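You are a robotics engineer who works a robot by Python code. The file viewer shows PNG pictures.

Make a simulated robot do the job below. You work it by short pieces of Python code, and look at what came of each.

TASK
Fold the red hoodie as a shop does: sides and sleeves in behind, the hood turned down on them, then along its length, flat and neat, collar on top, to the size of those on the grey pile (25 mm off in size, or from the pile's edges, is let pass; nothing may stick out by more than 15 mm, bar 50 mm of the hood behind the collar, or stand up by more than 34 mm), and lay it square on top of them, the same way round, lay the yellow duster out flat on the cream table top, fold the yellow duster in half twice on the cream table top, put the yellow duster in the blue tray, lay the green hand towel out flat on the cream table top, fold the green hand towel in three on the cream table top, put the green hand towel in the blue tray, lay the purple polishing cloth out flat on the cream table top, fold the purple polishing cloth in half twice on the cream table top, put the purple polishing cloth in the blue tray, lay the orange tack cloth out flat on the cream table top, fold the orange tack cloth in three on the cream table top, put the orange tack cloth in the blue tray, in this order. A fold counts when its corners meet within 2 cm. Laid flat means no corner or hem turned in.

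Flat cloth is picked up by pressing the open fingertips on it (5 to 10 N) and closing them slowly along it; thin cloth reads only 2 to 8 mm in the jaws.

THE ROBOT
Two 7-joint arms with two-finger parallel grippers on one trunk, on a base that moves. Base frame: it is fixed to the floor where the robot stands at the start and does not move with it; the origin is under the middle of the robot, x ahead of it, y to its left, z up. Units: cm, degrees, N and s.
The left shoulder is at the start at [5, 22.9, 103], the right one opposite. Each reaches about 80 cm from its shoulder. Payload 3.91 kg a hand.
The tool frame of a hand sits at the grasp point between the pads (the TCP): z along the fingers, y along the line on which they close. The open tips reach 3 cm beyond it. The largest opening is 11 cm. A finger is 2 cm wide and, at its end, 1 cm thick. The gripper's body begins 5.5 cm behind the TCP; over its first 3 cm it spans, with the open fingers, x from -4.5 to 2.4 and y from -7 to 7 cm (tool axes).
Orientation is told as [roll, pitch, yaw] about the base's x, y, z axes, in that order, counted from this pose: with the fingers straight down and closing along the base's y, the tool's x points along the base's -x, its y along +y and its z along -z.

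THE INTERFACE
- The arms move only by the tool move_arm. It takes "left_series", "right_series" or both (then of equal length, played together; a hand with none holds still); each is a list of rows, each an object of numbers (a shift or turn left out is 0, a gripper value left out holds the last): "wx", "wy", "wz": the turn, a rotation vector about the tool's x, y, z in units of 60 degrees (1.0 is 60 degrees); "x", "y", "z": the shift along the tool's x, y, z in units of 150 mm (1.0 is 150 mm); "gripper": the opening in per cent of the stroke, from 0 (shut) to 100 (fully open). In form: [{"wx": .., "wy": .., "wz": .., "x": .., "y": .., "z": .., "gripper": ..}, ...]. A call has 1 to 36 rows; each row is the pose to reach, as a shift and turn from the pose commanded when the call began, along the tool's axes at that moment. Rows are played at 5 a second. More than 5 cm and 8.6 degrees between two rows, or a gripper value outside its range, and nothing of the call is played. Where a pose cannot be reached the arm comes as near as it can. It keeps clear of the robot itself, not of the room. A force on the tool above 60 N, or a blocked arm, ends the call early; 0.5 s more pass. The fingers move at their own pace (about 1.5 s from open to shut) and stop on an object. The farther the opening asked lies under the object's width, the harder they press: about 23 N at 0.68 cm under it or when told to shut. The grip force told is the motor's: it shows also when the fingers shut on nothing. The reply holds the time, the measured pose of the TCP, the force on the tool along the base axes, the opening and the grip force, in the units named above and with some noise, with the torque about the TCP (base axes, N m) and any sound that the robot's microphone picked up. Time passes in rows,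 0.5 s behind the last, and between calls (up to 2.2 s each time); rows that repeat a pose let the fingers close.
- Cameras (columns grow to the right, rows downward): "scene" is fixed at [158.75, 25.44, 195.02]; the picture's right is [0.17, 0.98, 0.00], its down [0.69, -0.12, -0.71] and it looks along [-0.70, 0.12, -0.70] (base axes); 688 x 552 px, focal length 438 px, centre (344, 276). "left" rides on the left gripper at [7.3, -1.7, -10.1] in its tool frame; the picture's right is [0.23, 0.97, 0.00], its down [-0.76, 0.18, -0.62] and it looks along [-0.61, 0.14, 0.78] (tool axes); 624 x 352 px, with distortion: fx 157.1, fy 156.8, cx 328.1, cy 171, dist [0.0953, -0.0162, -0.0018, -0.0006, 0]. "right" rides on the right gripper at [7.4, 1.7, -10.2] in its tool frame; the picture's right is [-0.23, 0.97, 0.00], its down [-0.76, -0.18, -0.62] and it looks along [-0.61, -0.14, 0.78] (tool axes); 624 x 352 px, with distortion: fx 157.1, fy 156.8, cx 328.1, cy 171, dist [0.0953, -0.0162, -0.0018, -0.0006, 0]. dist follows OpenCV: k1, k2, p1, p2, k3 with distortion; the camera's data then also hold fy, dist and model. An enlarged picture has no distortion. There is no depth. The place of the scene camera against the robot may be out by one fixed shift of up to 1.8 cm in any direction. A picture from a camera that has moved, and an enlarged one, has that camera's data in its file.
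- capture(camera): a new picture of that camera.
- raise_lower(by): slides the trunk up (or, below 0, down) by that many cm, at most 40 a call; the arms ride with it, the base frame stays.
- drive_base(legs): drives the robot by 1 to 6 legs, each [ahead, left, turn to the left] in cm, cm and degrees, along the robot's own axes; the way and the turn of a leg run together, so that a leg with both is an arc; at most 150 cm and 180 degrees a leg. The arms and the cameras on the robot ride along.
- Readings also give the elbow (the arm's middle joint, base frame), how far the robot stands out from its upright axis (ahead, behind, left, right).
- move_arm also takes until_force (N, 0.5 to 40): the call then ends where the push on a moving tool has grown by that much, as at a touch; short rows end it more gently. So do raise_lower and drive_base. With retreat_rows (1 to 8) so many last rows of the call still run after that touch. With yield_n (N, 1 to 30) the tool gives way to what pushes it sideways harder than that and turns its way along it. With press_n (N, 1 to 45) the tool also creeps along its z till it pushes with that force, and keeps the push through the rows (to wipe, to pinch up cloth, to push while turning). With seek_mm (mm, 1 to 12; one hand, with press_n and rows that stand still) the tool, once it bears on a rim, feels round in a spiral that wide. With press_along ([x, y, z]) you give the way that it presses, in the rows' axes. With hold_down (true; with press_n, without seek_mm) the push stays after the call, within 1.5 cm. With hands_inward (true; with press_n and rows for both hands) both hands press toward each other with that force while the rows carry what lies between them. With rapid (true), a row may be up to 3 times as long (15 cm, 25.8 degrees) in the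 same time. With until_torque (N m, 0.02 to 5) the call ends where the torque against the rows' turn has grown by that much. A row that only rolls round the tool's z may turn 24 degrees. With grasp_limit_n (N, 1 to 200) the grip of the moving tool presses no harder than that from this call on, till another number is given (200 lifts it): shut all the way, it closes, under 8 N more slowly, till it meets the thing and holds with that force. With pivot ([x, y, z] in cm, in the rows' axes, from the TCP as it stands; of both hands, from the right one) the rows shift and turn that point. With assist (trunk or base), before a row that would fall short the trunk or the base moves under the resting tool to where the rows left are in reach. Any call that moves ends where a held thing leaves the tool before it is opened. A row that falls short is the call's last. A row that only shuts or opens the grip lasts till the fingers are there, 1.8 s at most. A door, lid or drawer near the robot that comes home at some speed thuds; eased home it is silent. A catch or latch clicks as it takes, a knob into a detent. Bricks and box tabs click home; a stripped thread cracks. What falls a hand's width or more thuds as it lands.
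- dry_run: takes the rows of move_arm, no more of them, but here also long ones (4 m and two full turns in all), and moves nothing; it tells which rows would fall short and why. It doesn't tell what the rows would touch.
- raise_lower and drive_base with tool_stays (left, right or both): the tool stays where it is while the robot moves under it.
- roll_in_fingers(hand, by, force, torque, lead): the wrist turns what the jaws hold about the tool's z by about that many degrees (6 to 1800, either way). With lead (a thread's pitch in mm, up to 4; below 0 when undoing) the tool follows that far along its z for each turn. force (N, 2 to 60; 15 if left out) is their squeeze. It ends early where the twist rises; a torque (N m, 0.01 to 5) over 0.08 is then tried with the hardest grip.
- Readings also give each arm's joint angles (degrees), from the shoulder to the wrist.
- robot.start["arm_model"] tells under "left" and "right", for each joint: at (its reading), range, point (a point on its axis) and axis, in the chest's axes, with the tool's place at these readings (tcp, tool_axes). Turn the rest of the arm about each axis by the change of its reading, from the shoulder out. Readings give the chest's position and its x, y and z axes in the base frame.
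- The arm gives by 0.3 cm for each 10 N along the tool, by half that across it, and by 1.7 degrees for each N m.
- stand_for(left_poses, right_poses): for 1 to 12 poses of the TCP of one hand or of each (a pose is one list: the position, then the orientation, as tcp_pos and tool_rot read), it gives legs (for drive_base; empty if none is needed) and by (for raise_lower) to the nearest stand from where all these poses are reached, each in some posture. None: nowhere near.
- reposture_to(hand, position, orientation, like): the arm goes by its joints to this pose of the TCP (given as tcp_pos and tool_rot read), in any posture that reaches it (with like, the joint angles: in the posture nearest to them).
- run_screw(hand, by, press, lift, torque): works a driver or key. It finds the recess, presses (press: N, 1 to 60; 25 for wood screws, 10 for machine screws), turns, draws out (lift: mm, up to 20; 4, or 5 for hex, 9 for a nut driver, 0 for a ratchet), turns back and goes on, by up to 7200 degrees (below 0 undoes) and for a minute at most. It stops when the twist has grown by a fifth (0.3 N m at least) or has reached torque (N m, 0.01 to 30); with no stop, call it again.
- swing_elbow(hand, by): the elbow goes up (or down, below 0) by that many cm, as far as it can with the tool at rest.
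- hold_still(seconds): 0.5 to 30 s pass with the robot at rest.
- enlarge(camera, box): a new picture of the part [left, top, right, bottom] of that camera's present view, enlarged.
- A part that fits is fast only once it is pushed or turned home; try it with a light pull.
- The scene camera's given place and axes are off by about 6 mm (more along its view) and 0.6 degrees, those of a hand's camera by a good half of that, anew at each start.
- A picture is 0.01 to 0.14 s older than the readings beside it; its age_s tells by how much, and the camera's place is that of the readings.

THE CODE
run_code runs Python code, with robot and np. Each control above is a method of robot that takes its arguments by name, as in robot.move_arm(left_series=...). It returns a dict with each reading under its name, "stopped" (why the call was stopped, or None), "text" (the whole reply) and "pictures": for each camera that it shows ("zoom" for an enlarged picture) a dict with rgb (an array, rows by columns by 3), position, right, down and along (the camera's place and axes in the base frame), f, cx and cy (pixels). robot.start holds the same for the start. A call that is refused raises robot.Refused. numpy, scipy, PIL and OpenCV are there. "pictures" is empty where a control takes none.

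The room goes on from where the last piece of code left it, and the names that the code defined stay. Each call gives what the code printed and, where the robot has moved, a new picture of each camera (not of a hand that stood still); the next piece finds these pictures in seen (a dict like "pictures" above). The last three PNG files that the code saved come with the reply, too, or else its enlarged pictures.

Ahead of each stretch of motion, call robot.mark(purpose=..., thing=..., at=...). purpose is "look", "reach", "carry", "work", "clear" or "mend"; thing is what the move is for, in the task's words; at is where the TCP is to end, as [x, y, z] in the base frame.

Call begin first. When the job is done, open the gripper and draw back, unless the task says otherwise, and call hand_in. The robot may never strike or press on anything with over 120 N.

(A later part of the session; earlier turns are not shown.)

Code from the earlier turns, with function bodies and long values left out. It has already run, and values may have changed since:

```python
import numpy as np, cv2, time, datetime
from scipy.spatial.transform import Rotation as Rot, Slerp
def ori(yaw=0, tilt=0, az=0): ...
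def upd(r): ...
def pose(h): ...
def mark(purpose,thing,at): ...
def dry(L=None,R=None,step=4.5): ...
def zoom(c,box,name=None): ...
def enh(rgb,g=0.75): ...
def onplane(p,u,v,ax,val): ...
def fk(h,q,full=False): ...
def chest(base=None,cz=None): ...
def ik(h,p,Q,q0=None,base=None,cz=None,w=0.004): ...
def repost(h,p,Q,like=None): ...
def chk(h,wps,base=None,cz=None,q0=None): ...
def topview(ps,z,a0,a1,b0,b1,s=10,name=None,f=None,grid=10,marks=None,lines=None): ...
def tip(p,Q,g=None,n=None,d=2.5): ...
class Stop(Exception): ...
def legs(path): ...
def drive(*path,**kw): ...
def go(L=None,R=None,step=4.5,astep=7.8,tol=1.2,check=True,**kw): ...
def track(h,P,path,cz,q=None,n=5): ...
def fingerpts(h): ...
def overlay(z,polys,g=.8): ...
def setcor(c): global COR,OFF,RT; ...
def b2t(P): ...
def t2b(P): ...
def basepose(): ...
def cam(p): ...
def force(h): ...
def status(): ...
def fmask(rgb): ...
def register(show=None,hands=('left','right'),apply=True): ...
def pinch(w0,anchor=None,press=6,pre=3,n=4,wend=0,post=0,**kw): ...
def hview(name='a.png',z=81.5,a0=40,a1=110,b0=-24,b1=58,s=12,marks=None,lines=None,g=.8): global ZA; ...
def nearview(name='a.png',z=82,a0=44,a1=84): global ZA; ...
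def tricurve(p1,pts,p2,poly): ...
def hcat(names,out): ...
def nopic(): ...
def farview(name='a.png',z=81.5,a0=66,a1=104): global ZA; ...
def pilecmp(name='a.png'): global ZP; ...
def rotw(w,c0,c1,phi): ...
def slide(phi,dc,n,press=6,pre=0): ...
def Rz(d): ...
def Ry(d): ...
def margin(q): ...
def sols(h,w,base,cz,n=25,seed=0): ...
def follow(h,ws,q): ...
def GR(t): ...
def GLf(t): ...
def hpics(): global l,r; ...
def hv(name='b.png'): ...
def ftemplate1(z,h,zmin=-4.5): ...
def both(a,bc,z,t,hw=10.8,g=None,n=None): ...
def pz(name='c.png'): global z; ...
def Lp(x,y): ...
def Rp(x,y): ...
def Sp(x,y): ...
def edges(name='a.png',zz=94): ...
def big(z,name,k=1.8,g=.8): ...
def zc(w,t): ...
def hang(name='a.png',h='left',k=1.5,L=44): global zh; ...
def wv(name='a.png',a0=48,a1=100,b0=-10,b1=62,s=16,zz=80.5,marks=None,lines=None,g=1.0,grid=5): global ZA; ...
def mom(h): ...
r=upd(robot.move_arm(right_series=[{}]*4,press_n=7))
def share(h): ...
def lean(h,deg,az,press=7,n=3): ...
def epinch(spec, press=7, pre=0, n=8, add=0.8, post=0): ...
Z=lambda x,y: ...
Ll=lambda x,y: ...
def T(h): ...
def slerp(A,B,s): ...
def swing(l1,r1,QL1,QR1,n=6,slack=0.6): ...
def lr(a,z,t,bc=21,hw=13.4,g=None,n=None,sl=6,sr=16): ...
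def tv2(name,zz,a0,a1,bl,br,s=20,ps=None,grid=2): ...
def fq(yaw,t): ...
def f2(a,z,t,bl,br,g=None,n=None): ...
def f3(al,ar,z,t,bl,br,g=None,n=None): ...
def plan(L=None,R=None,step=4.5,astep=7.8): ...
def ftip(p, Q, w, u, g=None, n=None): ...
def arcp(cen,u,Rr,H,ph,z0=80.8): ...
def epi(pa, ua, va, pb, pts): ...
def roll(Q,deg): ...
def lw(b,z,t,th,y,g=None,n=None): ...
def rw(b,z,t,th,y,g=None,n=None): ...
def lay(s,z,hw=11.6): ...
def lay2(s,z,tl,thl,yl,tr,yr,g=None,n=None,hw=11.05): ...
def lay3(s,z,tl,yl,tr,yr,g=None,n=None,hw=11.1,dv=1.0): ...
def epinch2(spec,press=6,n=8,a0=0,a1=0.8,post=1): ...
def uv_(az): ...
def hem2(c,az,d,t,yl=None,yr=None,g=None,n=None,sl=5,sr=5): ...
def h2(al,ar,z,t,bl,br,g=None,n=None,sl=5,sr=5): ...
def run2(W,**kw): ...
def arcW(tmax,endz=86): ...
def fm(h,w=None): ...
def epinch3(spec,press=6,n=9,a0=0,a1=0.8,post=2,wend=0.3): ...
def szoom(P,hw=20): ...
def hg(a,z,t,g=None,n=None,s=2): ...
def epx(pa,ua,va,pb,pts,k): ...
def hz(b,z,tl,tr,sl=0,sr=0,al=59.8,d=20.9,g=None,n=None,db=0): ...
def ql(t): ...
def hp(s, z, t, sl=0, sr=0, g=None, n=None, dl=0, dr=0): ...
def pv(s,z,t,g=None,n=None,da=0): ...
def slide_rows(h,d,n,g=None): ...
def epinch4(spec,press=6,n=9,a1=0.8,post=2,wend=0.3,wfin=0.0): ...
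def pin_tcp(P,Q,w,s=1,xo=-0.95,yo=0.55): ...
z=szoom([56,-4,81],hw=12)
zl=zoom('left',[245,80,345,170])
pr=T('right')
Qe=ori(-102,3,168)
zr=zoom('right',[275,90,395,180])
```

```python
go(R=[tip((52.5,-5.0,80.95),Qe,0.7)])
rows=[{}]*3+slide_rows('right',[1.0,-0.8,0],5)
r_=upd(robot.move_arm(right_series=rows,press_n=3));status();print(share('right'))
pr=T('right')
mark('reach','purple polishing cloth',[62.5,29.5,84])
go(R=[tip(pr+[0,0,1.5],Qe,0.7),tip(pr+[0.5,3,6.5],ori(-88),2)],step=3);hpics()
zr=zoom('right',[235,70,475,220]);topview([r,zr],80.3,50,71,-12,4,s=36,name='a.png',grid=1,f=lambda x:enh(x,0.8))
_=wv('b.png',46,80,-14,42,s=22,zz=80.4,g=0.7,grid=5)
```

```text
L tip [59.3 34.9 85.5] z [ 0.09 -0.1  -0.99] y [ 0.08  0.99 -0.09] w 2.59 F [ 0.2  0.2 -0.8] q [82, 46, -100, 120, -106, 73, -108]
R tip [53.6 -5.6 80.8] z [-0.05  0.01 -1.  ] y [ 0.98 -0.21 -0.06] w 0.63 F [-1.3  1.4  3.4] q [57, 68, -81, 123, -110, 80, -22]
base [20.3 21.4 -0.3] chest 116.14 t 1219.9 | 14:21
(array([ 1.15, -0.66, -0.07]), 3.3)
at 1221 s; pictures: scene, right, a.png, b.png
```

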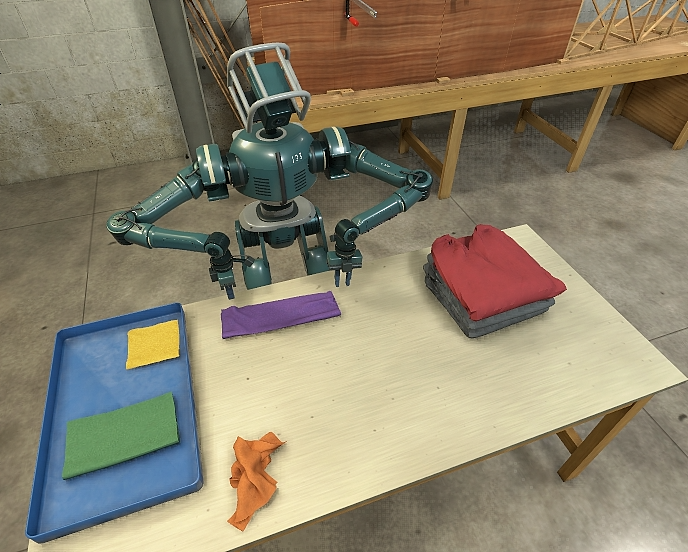

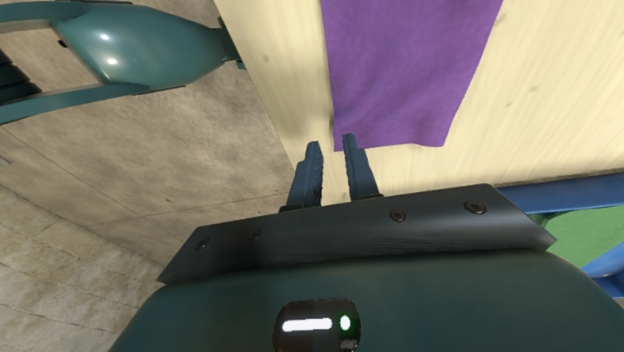

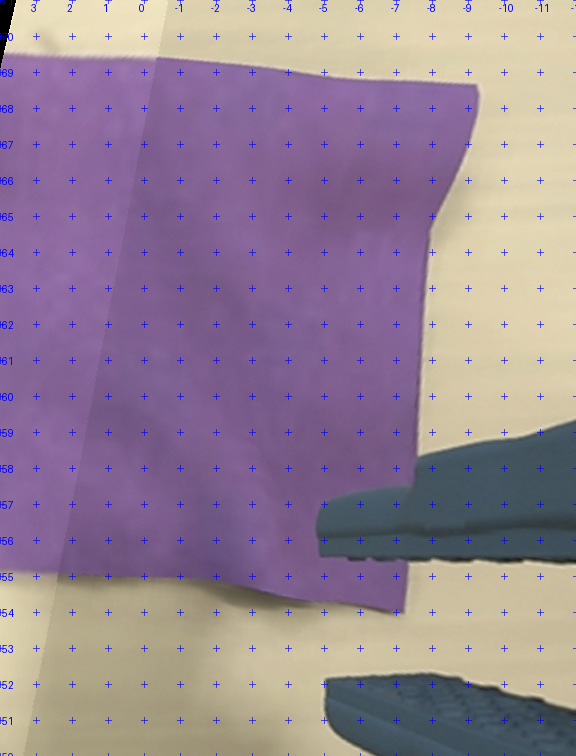

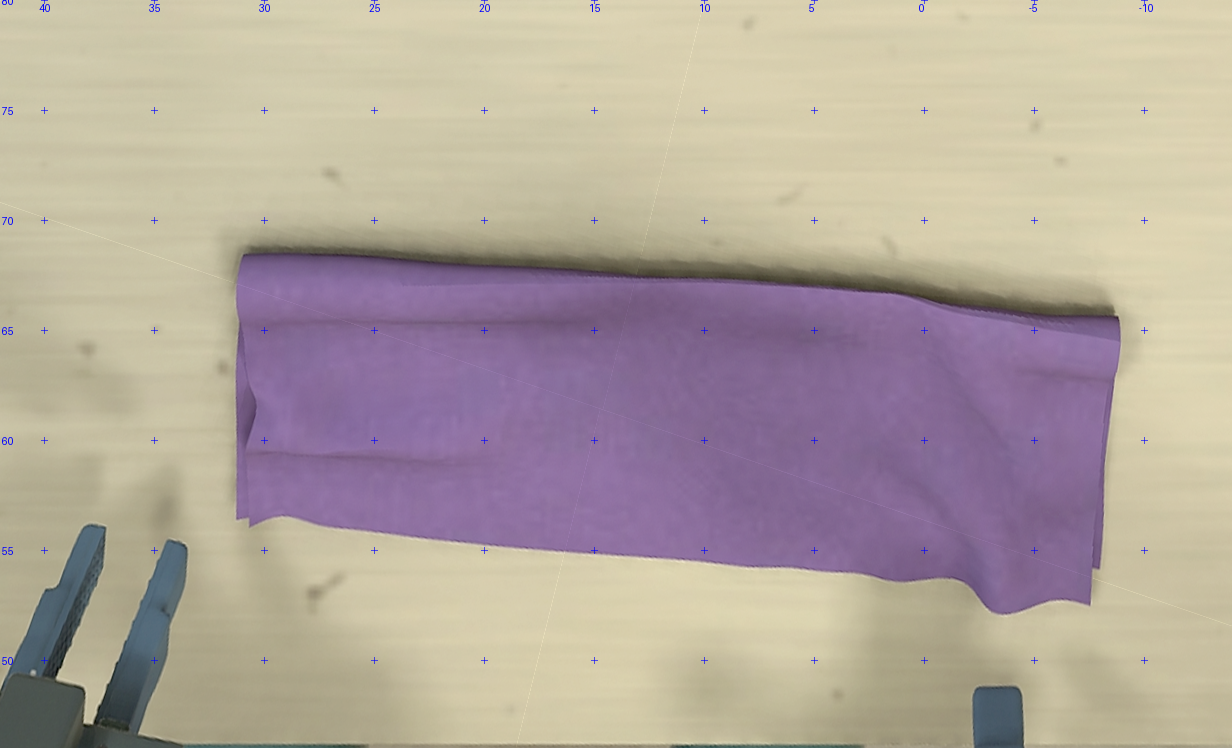

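```python
QW=ori(0,2.2,-90)
L=[tip((60,42,90),ori(30,15,-90),2.6),tip((62,50,90),ori(90,40,-90),2.6)]
R=[tip((57,8,89),ori(-60),3),tip((61,22,88),ori(-15),4.1),tip((62.3,29.95,83.8),QW,4.1)]
print(dry(L=L,R=R)['text'][:200])
go(L=L,R=R);status();hpics()
zr=zoom('right',[235,60,435,190])
topview([r,zr],80.3,54,72,22,36,s=44,name='c.png',grid=1,marks=[p[:2] for p in fm('right')],f=lambda x:enh(x,0.8));print(fm('right'))
zl=zoom('left',[255,20,405,120]);big(zl,'a.png',k=2,g=0.8)
```

```text
dry 14 rows: every row is in reach
every row is in reach
L tip [62.  49.9 90.1] z [ 0.   -0.64 -0.77] y [-1. -0.  0.] w 2.59 F [-0.  -0.2 -0.3] q [74, 76, -89, 100, -56, 64, -80]
R tip [62.3 30.  83.5] z [ 0.   -0.04 -1.  ] y [ 0.    1.   -0.04] w 4.11 F [ 0.2  0.4 -0.5] q [74, -2, -91, 77, -106, 89, -100]
base [20.3 21.4 -0.3] chest 116.27 t 1224.2 | 14:22
[array([62.27431153, 27.95328394, 83.10251089]), array([62.2922901 , 32.05933282, 82.9232363 ])]
at 1224 s; pictures: scene, right, left, c.png, a.png
```

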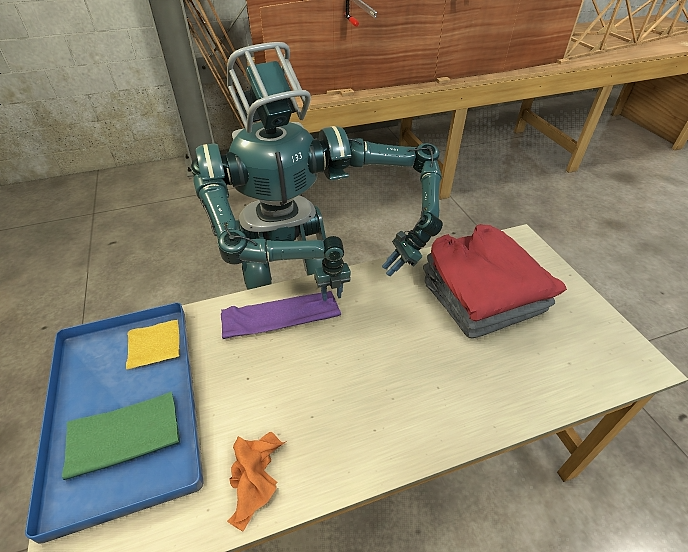

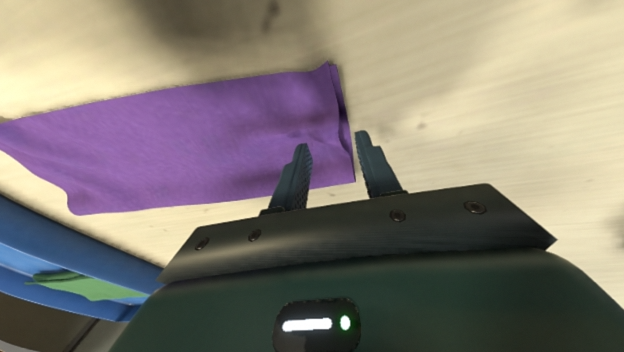

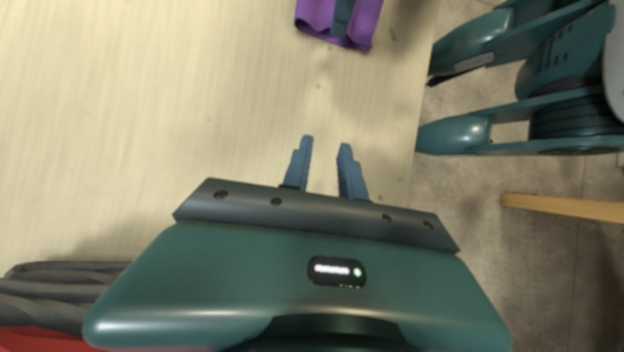

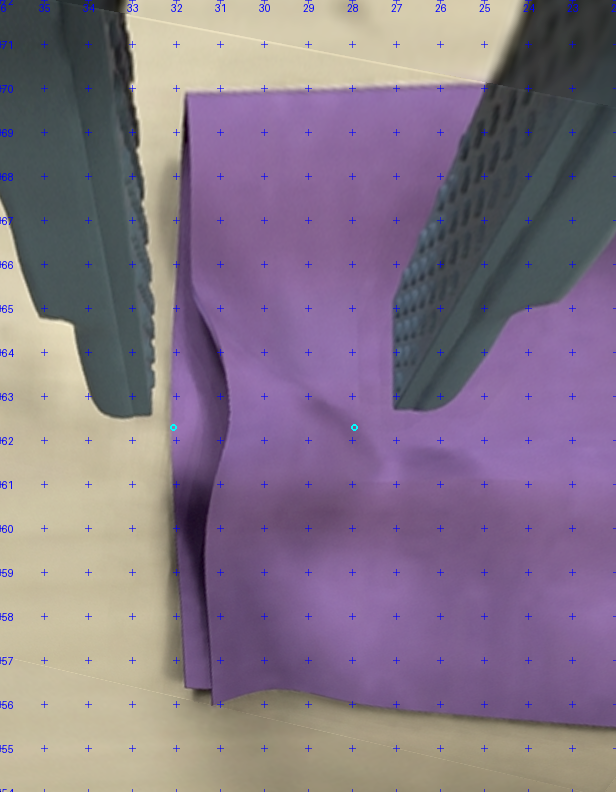

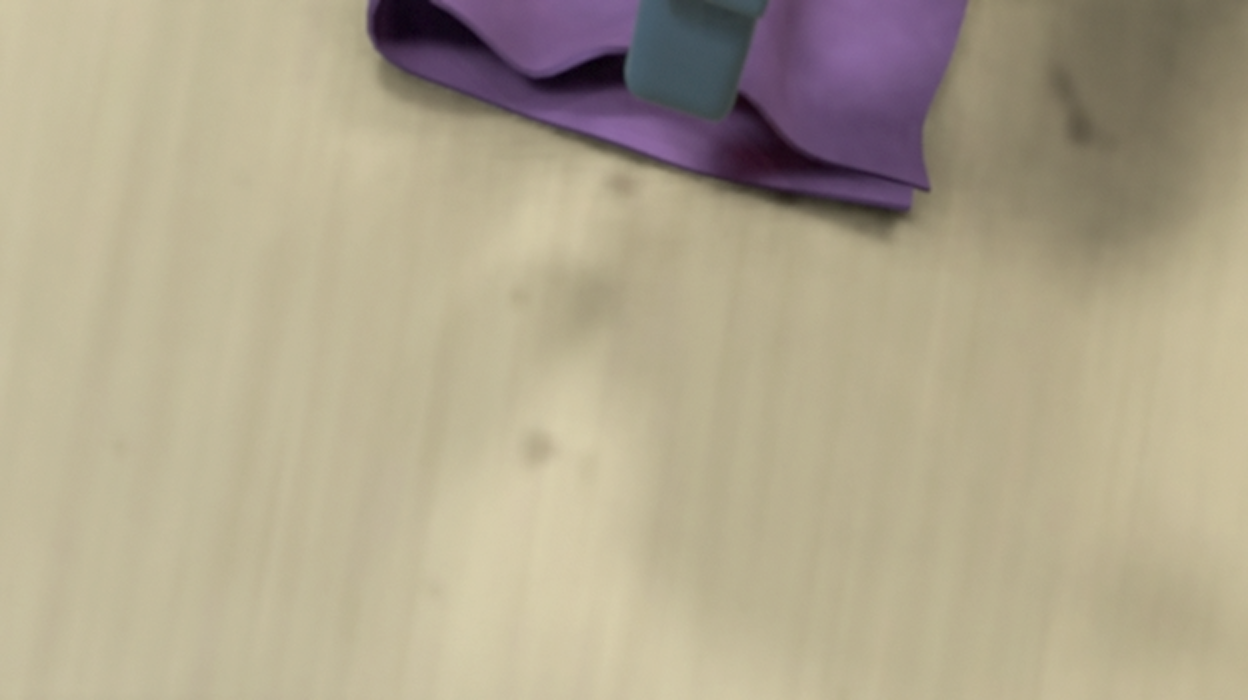

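```python
go(R=[tip((61.1,30.6,82.2),QW,4.2),tip((61.1,30.6,81.0),QW,4.2)],step=1.2)
r_=upd(robot.move_arm(right_series=[{}]*5,press_n=12));status();print(share('right'),fm('right'));hpics()
zr=zoom('right',[255,70,415,180])
topview([r,zr],80.3,54,68,24,36,s=50,name='c.png',grid=1,marks=[p[:2] for p in fm('right')],f=lambda x:enh(x,0.8))
```

```text
L tip [61.9 49.9 90. ] z [ 0.   -0.64 -0.77] y [-1. -0. -0.] w 2.59 F [-1.1  0.4  1.3] q [74, 76, -89, 100, -56, 64, -80]
R tip [61.2 30.3 80.6] z [-0.   -0.04 -1.  ] y [-0.    1.   -0.04] w 4.18 F [-1.9 -2.8 11.4] q [71, -3, -93, 76, -108, 86, -99]
base [20.3 21.4 -0.3] chest 116.34 t 1226.5 | 14:22
(array([ 0.17,  0.18, -0.01]), 11.3) [array([61.22390506, 28.16034244, 80.22244622]), array([61.2121168 , 32.3372448 , 80.06198542])]
at 1227 s; pictures: scene, right, c.png
```

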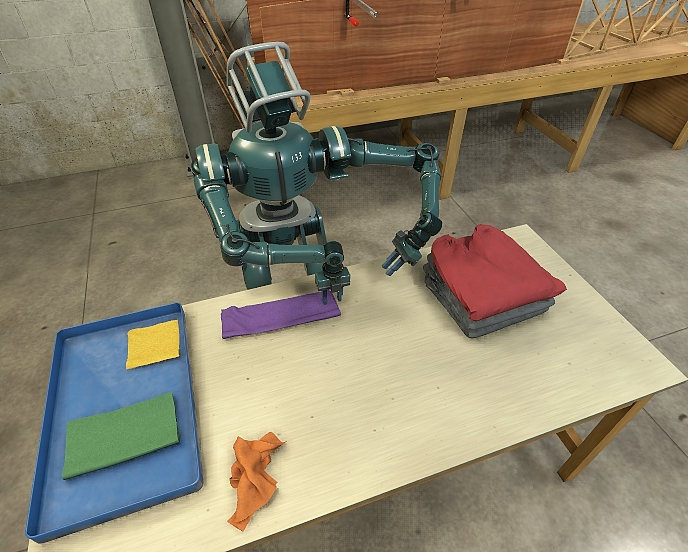

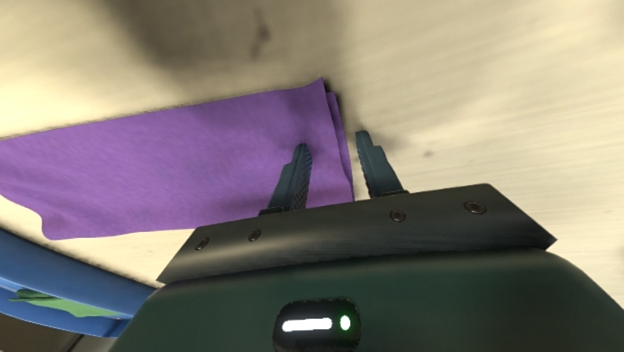

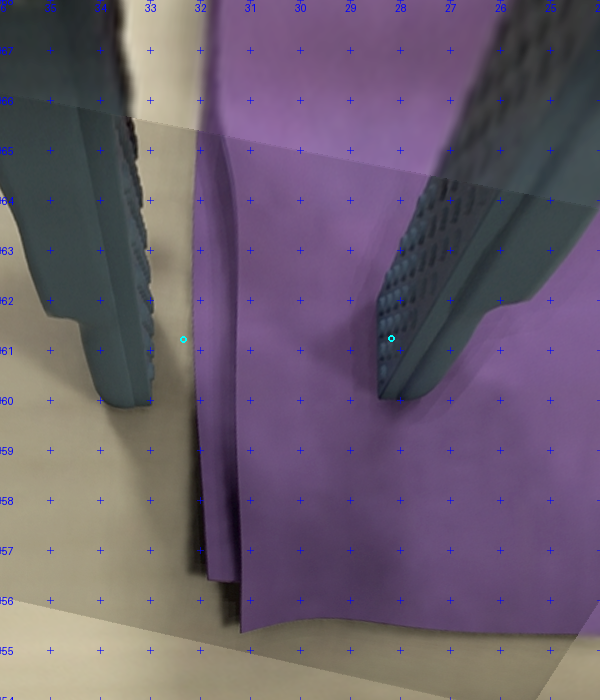

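```python
def eclose(spec,press,n,a0=0,a1=0,post=1):
    a={}
    for h,(w0,w1,u) in spec.items():
        p,Q=pose(h);u=np.asarray(u,float);u=u/np.linalg.norm(u);ax=np.array([u[1],-u[0],0]);rows=[]
        for x in ([w0] if a0 else [])+list(np.linspace(w0,w1,n+1)[1:])+[w1]*post:
            s=(w0-x)/(w0-w1);an=a0+(a1-a0)*s**1.4
            Rr=Rot.from_rotvec(ax*np.radians(an)).as_matrix()
            comp=3*Q[:,2]-Rr@(3*Q[:,2]);comp[2]=0
            d=Q.T@(u*(w0-max(x,0.3))/2+comp)/15;wv_=Q.T@ax*an/60
            rows.append(dict(gripper=float(x/11*100),x=float(d[0]),y=float(d[1]),z=float(d[2]),wx=float(wv_[0]),wy=float(wv_[1]),wz=float(wv_[2])))
        a[h+'_series']=rows
    return upd(robot.move_arm(**a,press_n=press))
mark('work','purple polishing cloth',[61.2,28.4,83])
r_=eclose({'right':(4.2,1.5,[0,-1,0])},12,7,a0=-0.4,a1=1.7);status();print(share('right'),fm('right'));hpics()
zr=zoom('right',[255,70,415,180]);big(zr,'a.png',k=2,g=0.8)
zl=zoom('left',[275,0,395,80]);big(zl,'b.png',k=2,g=0.8)
```

```text
L tip [62.  49.9 90. ] z [ 0.   -0.64 -0.77] y [-1. -0. -0.] w 2.59 F [-0.1 -0.8  0.3] q [74, 76, -89, 100, -56, 64, -80]
R tip [61.1 29.1 80.6] z [-0.   -0.07 -1.  ] y [-0.    1.   -0.07] w 1.8 F [0.1 0.6 1.4] q [71, -2, -94, 78, -108, 87, -99]
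base [20.3 21.4 -0.3] chest 116.23 t 1228.8 | 14:23
(array([ 0.73, -4.65,  0.31]), 1.4) [array([61.12484284, 28.19004444, 80.17625998]), array([61.12261267, 29.98608575, 80.05696768])]
at 1229 s; pictures: scene, right, a.png, b.png
```

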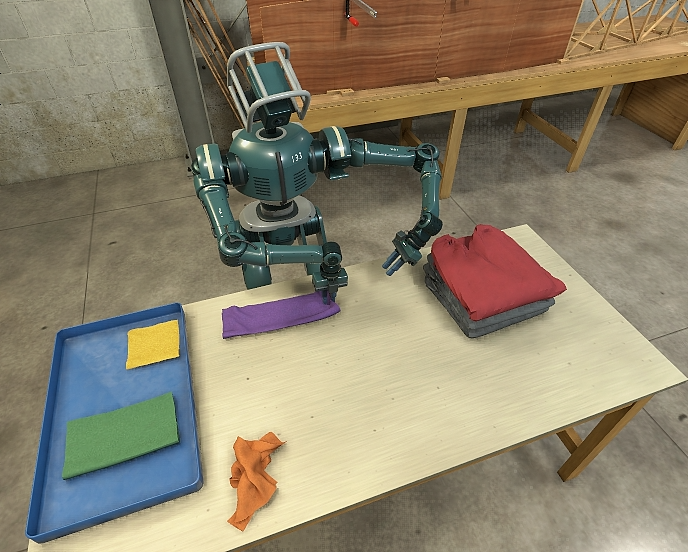

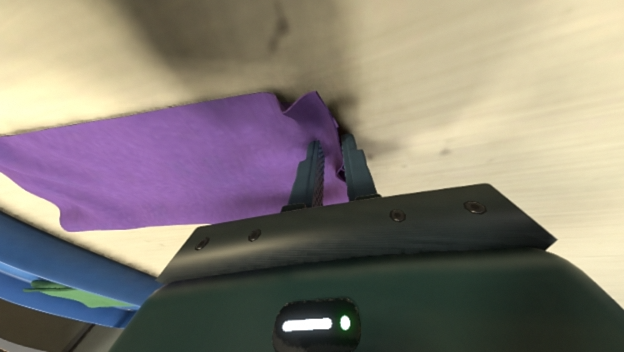

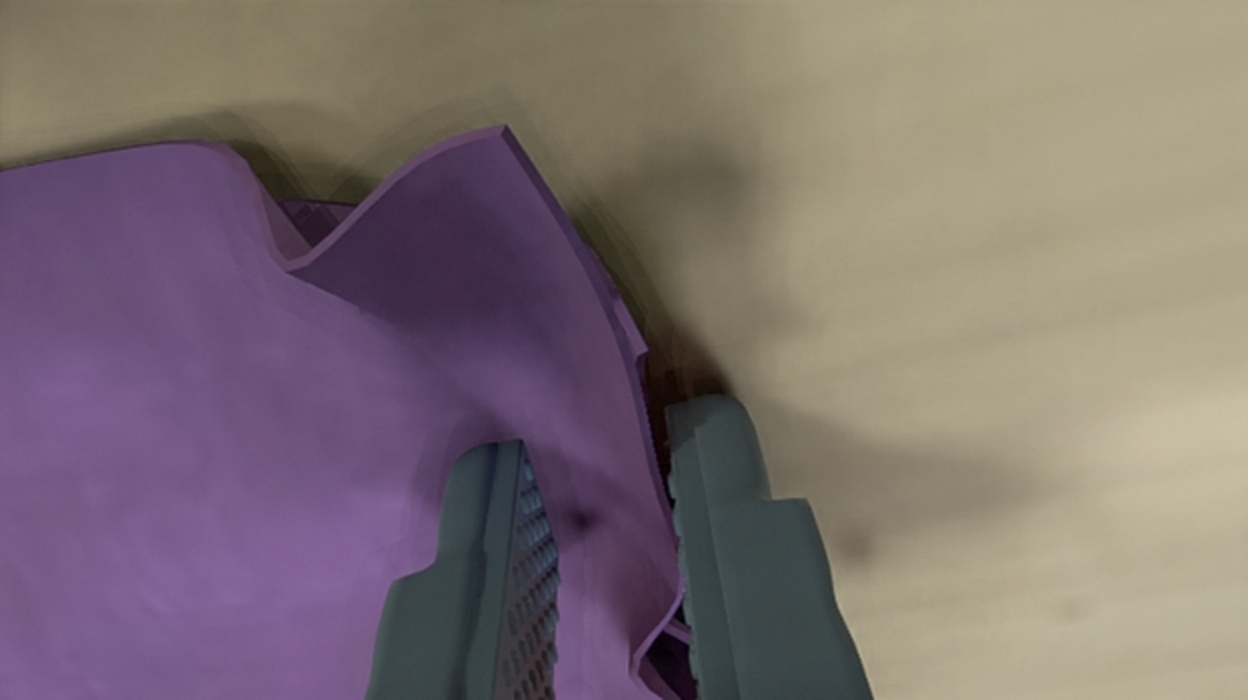

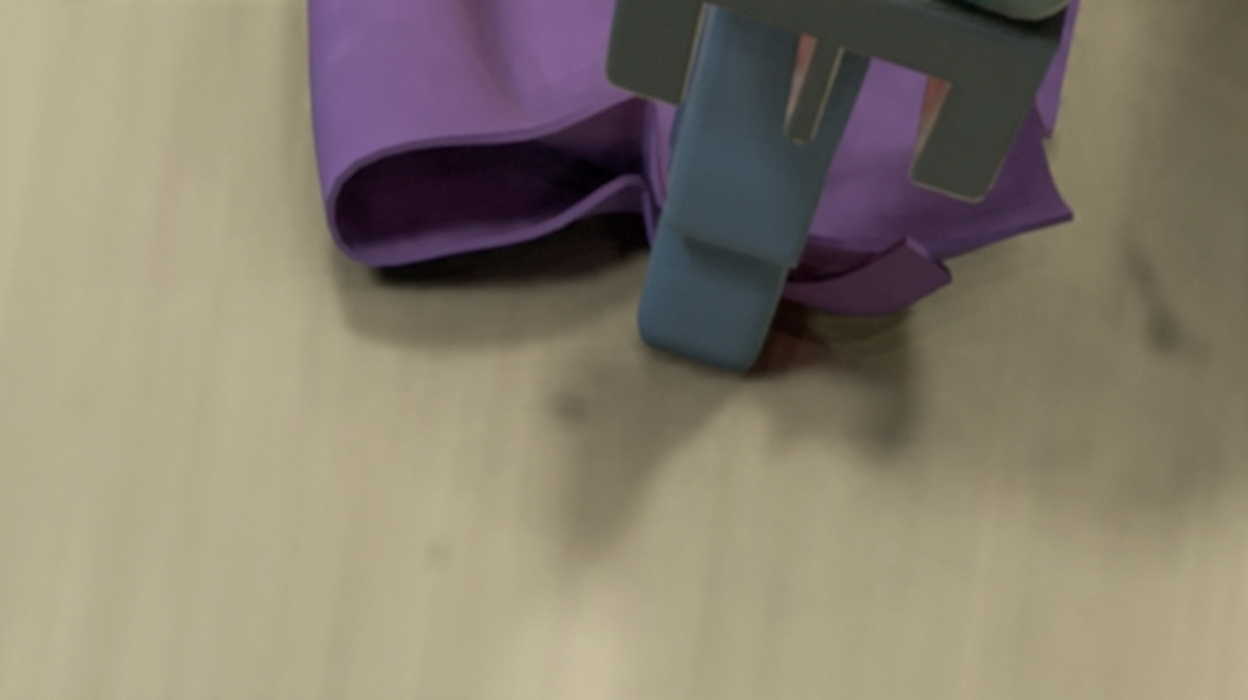

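```python
zr=zoom('right',[305,125,375,195]);big(zr,'a.png',k=2,g=0.7)
z=szoom([62,29,81],hw=13);big(z,'b.png',k=1.6,g=0.7)
zl=zoom('left',[315,5,385,50]);big(zl,'c.png',k=2,g=0.7)
```

```text
at 1229 s; pictures: a.png, b.png, c.png
```

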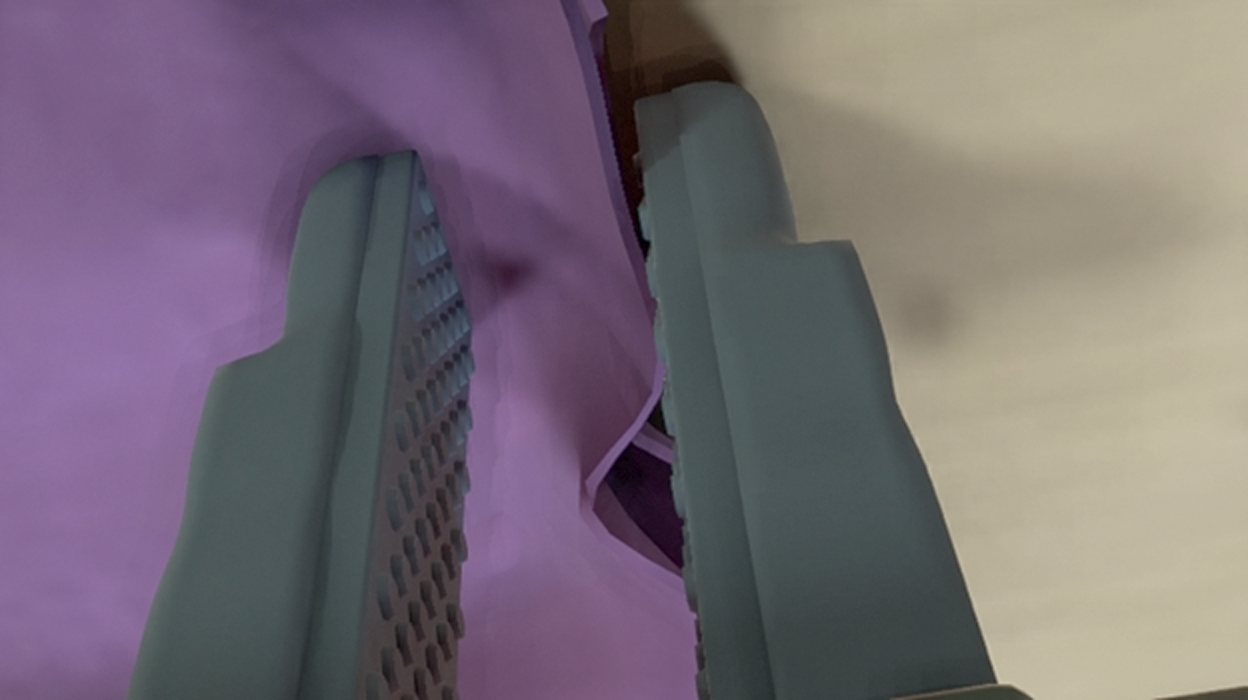

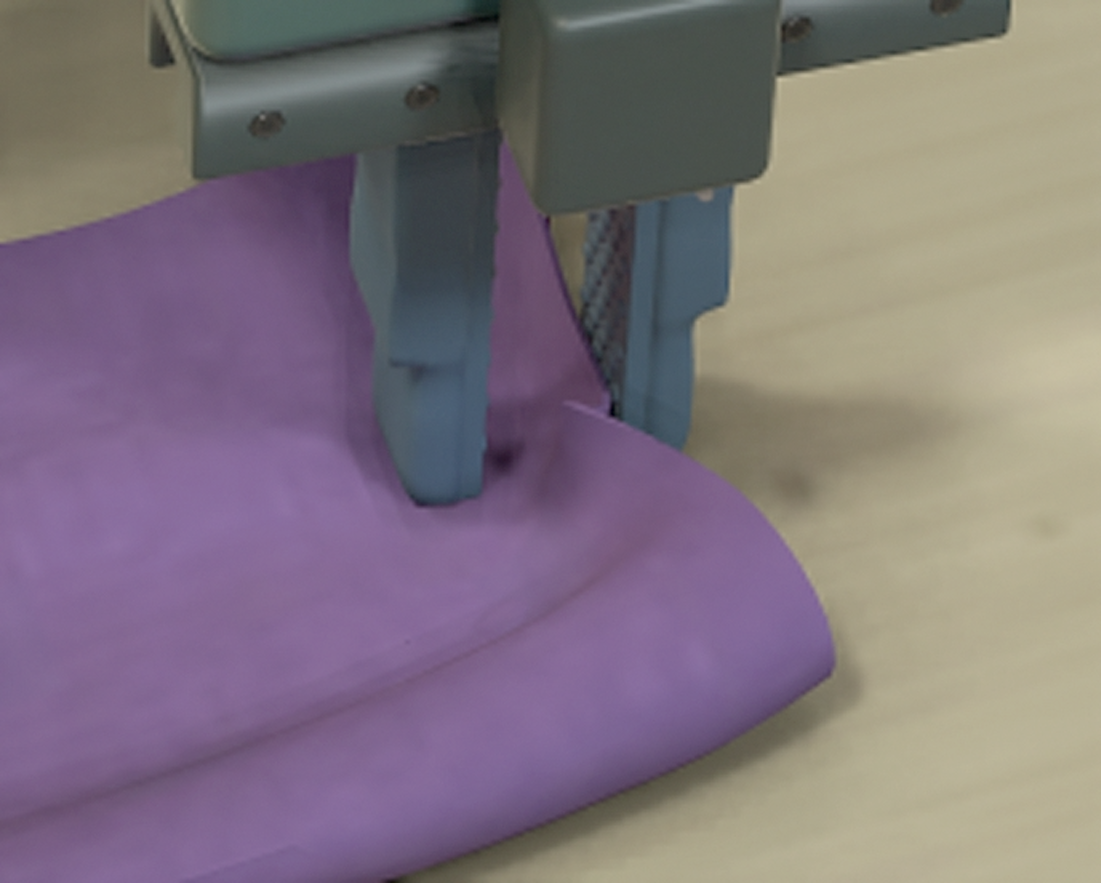

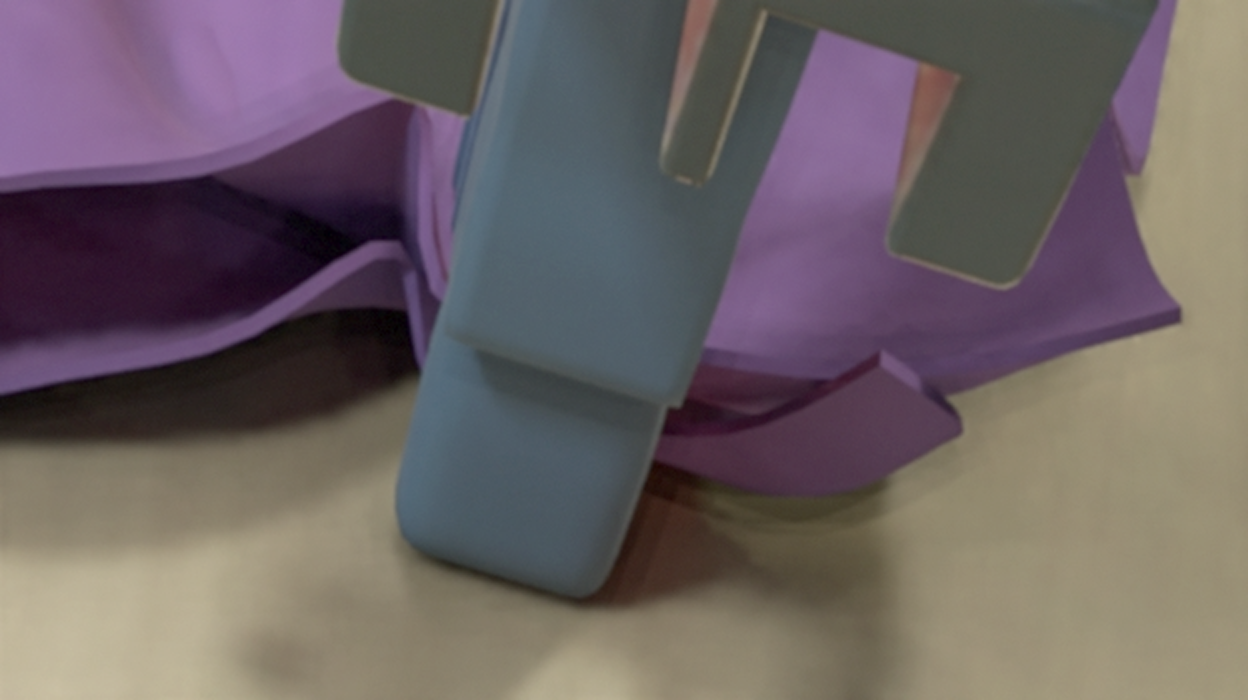

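```python
mark('mend','purple polishing cloth',[61.2,30.6,84])
pr=T('right')
go(R=[tip(pr+[0,0.6,0.1],QW,3.0,2),tip(pr+[0,1.3,0.3],QW,4.3,2),tip(pr+[0,1.5,2.2],QW,4.3,2)]);status();hpics()
zr=zoom('right',[235,50,435,180])
topview([r,zr],80.3,53,72,20,36,s=42,name='c.png',grid=1,marks=[p[:2] for p in fm('right')],f=lambda x:enh(x,0.8))
zl=zoom('left',[275,0,395,80]);big(zl,'b.png',k=2,g=0.8)
_=wv('a.png',46,80,-14,42,s=22,zz=80.4,g=0.7,grid=5)
```

```text
L tip [61.8 49.9 90.1] z [ 0.   -0.64 -0.77] y [-1. -0. -0.] w 2.59 F [-0.3  0.4  0.6] q [74, 76, -89, 100, -56, 64, -80]
R tip [61.  30.6 82.9] z [-0.   -0.04 -1.  ] y [-0.    1.   -0.04] w 4.31 F [ 0.1 -0.9  0.6] q [73, -3, -92, 78, -107, 88, -98]
base [20.3 21.4 -0.3] chest 116.24 t 1231.4 | 14:24
at 1231 s; pictures: scene, right, c.png, b.png, a.png
```

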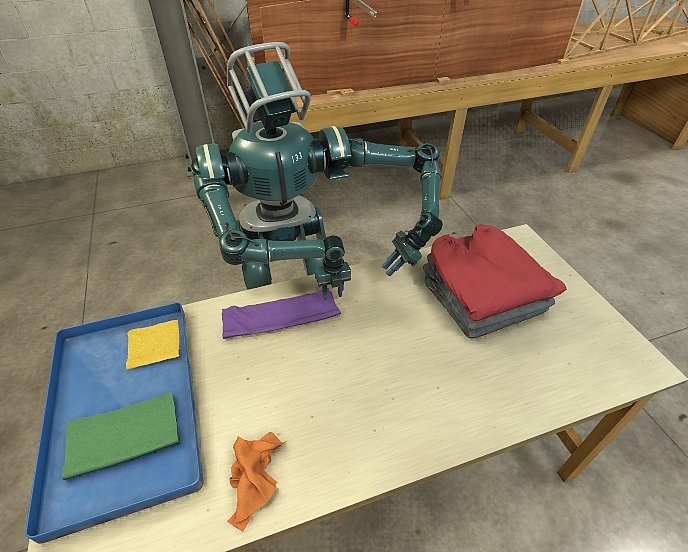

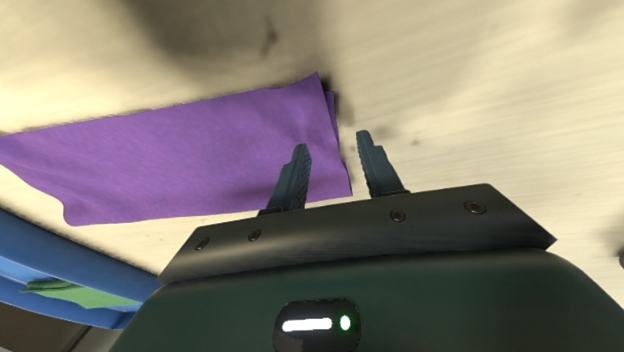

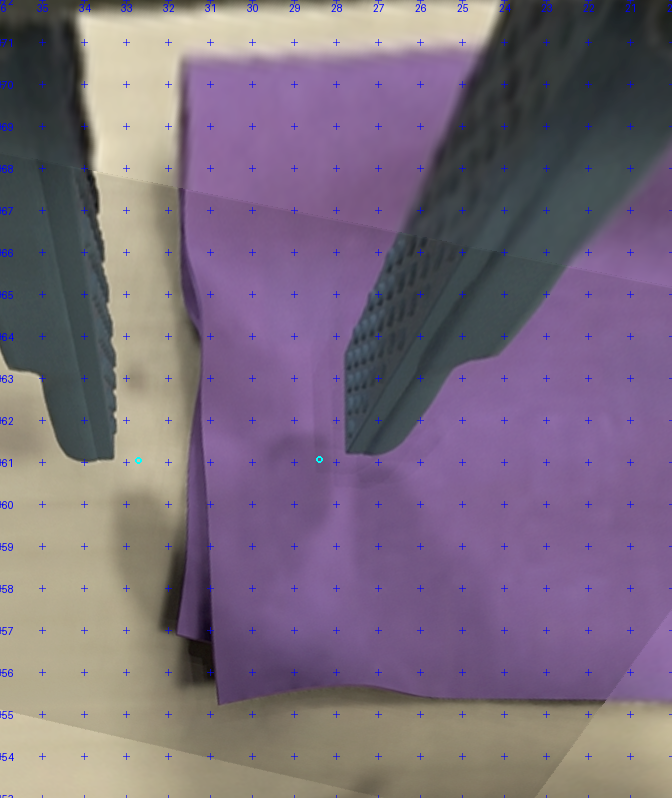

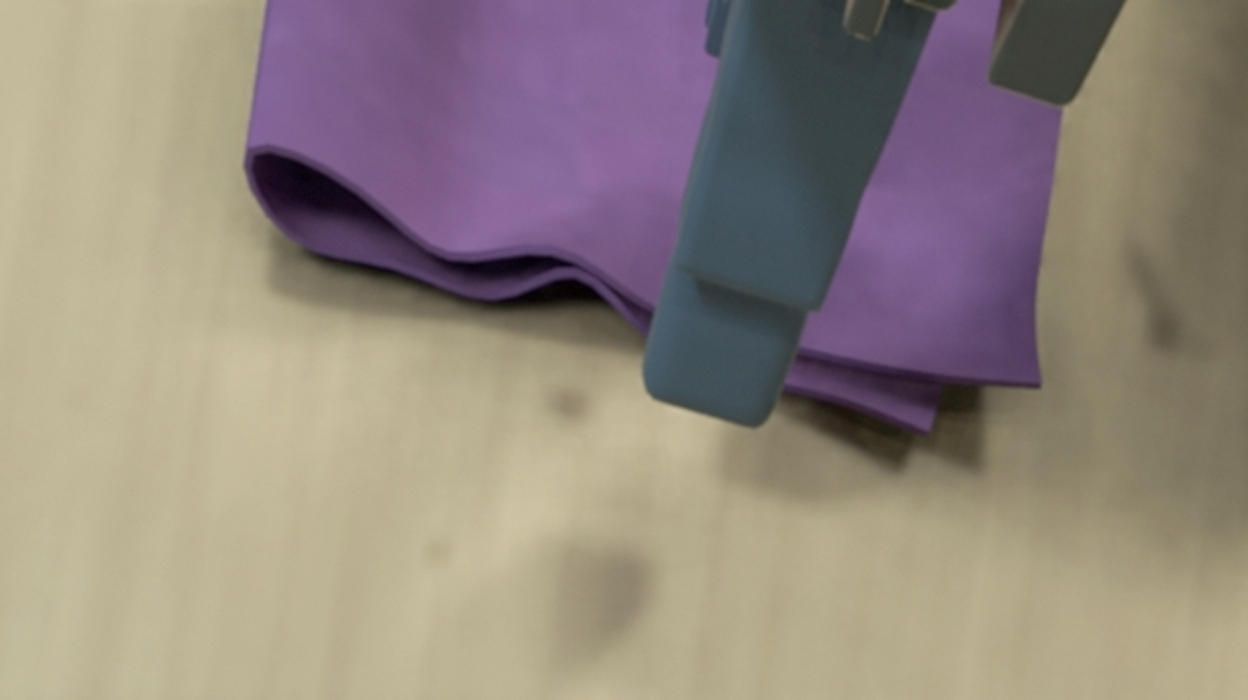

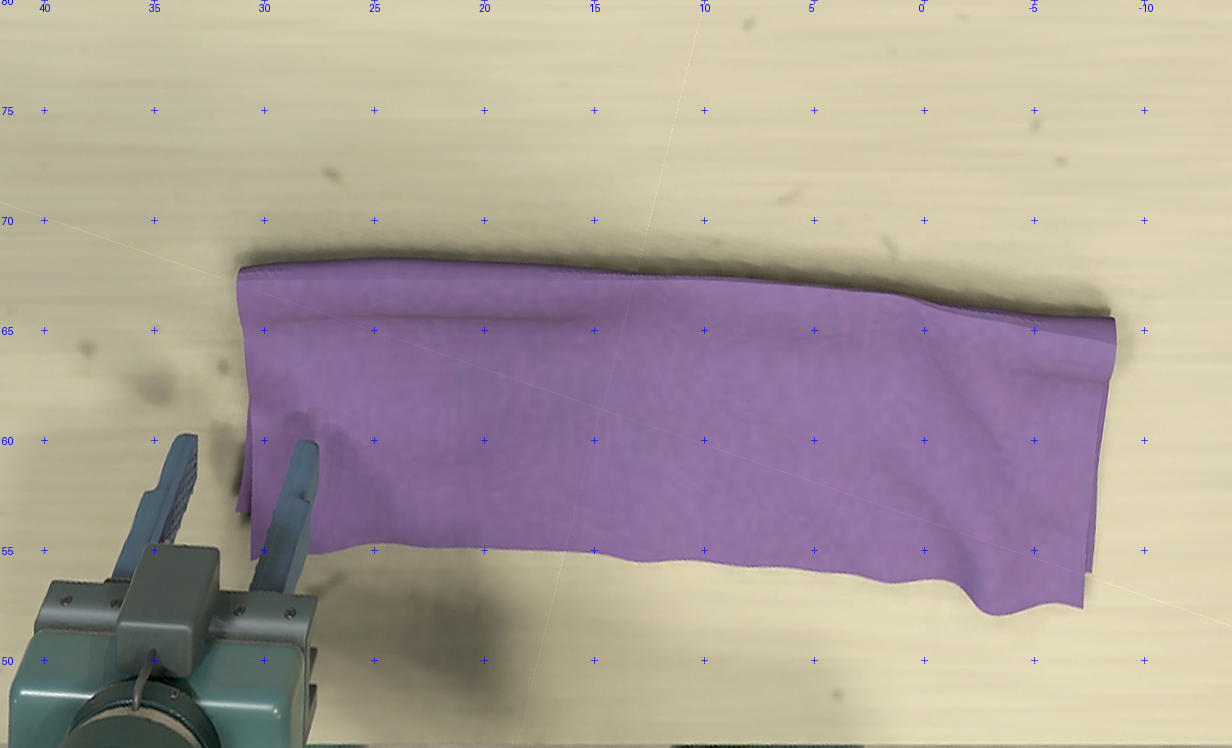

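```python
Qs=ori(-101,1.0,-11)
R=[tip((61.2,31,84.5),ori(-50),5.5),tip((61.3,31.4,83.3),Qs,6.7)]
go(R=R);status();hpics()
zr=zoom('right',[215,60,455,200])
topview([r,zr],80.4,53,72,23,37,s=46,name='c.png',grid=1,marks=[p[:2] for p in fm('right')],f=lambda x:enh(x,0.8));print(fm('right'))
big(zr,'a.png',k=2,g=0.8)
```

```text
L tip [61.8 49.9 90.1] z [ 0.   -0.64 -0.77] y [-1. -0. -0.] w 2.59 F [ 0.7  0.4 -0.3] q [74, 76, -89, 100, -56, 64, -80]
R tip [61.4 31.5 83.3] z [ 0.02  0.   -1.  ] y [ 0.98 -0.19  0.02] w 6.73 F [ 0.6  0.3 -0.2] q [66, -3, -83, 78, -116, 93, 1]
base [20.3 21.4 -0.3] chest 116.5 t 1234.7 | 14:25
[array([58.13044007, 32.18046499, 82.69753358]), array([64.73041881, 30.86821269, 82.80324318])]
at 1235 s; pictures: scene, right, c.png, a.png
```

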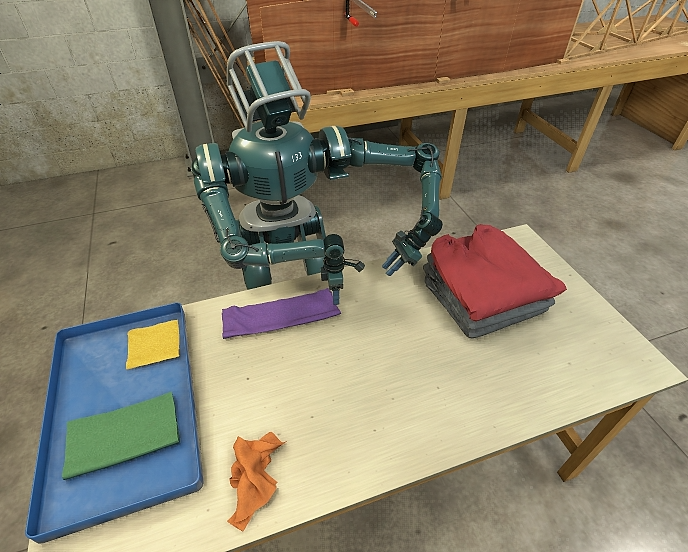

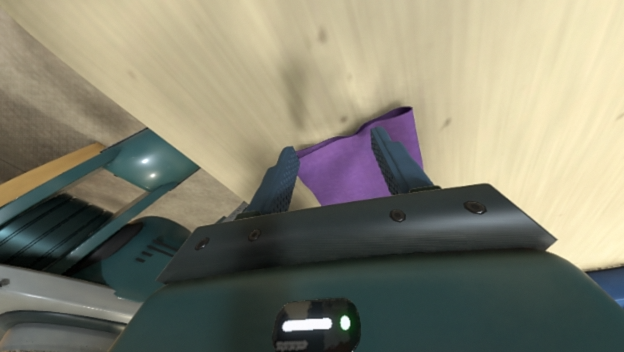

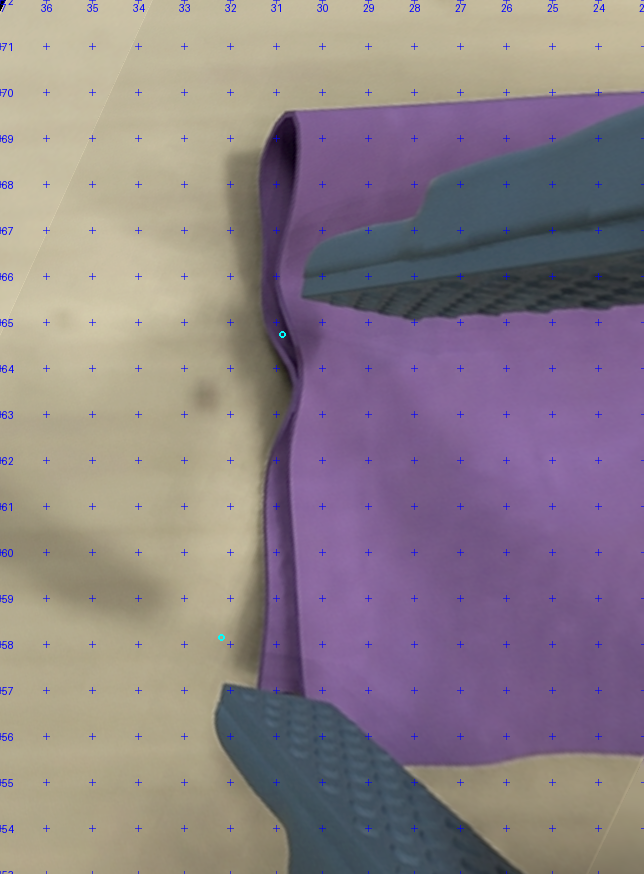

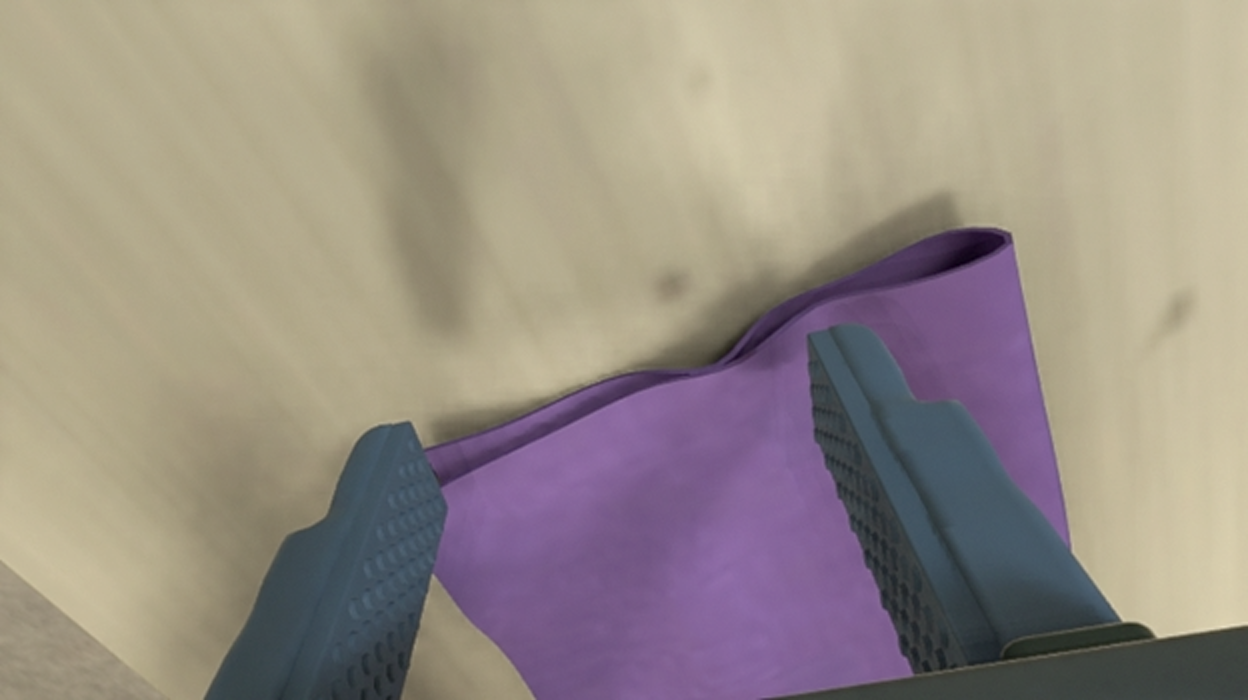

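```python
go(R=[tip((61.3,31.25,81.05),Qs,6.7)],step=1.2)
r_=upd(robot.move_arm(right_series=[{}]*4,press_n=7,hold_down=True));status();print(share('right'),fm('right'));hpics()
zr=zoom('right',[235,80,455,210])
topview([r,zr],80.3,53,72,25,37,s=46,name='c.png',grid=1,marks=[p[:2] for p in fm('right')],f=lambda x:enh(x,0.8))
zl=zoom('left',[275,0,395,80]);big(zl,'b.png',k=2,g=0.8)
```

```text
L tip [61.8 49.9 90.1] z [ 0.   -0.64 -0.77] y [-1. -0. -0.] w 2.59 F [-0.3  0.1  0.3] q [74, 76, -89, 100, -56, 64, -80]
R tip [61.2 31.2 80.8] z [ 0.02 -0.   -1.  ] y [ 0.98 -0.19  0.02] w 6.72 F [-0.5 -1.4  6.2] q [64, -3, -85, 77, -118, 90, 0]
base [20.3 21.4 -0.3] chest 116.5 t 1236.5 | 14:25
(array([-3.  , -0.08, -0.05]), 6.2) [array([57.88487695, 31.82809246, 80.22182149]), array([64.48387567, 30.56402707, 80.33910148])]
at 1237 s; pictures: scene, right, c.png, b.png
```

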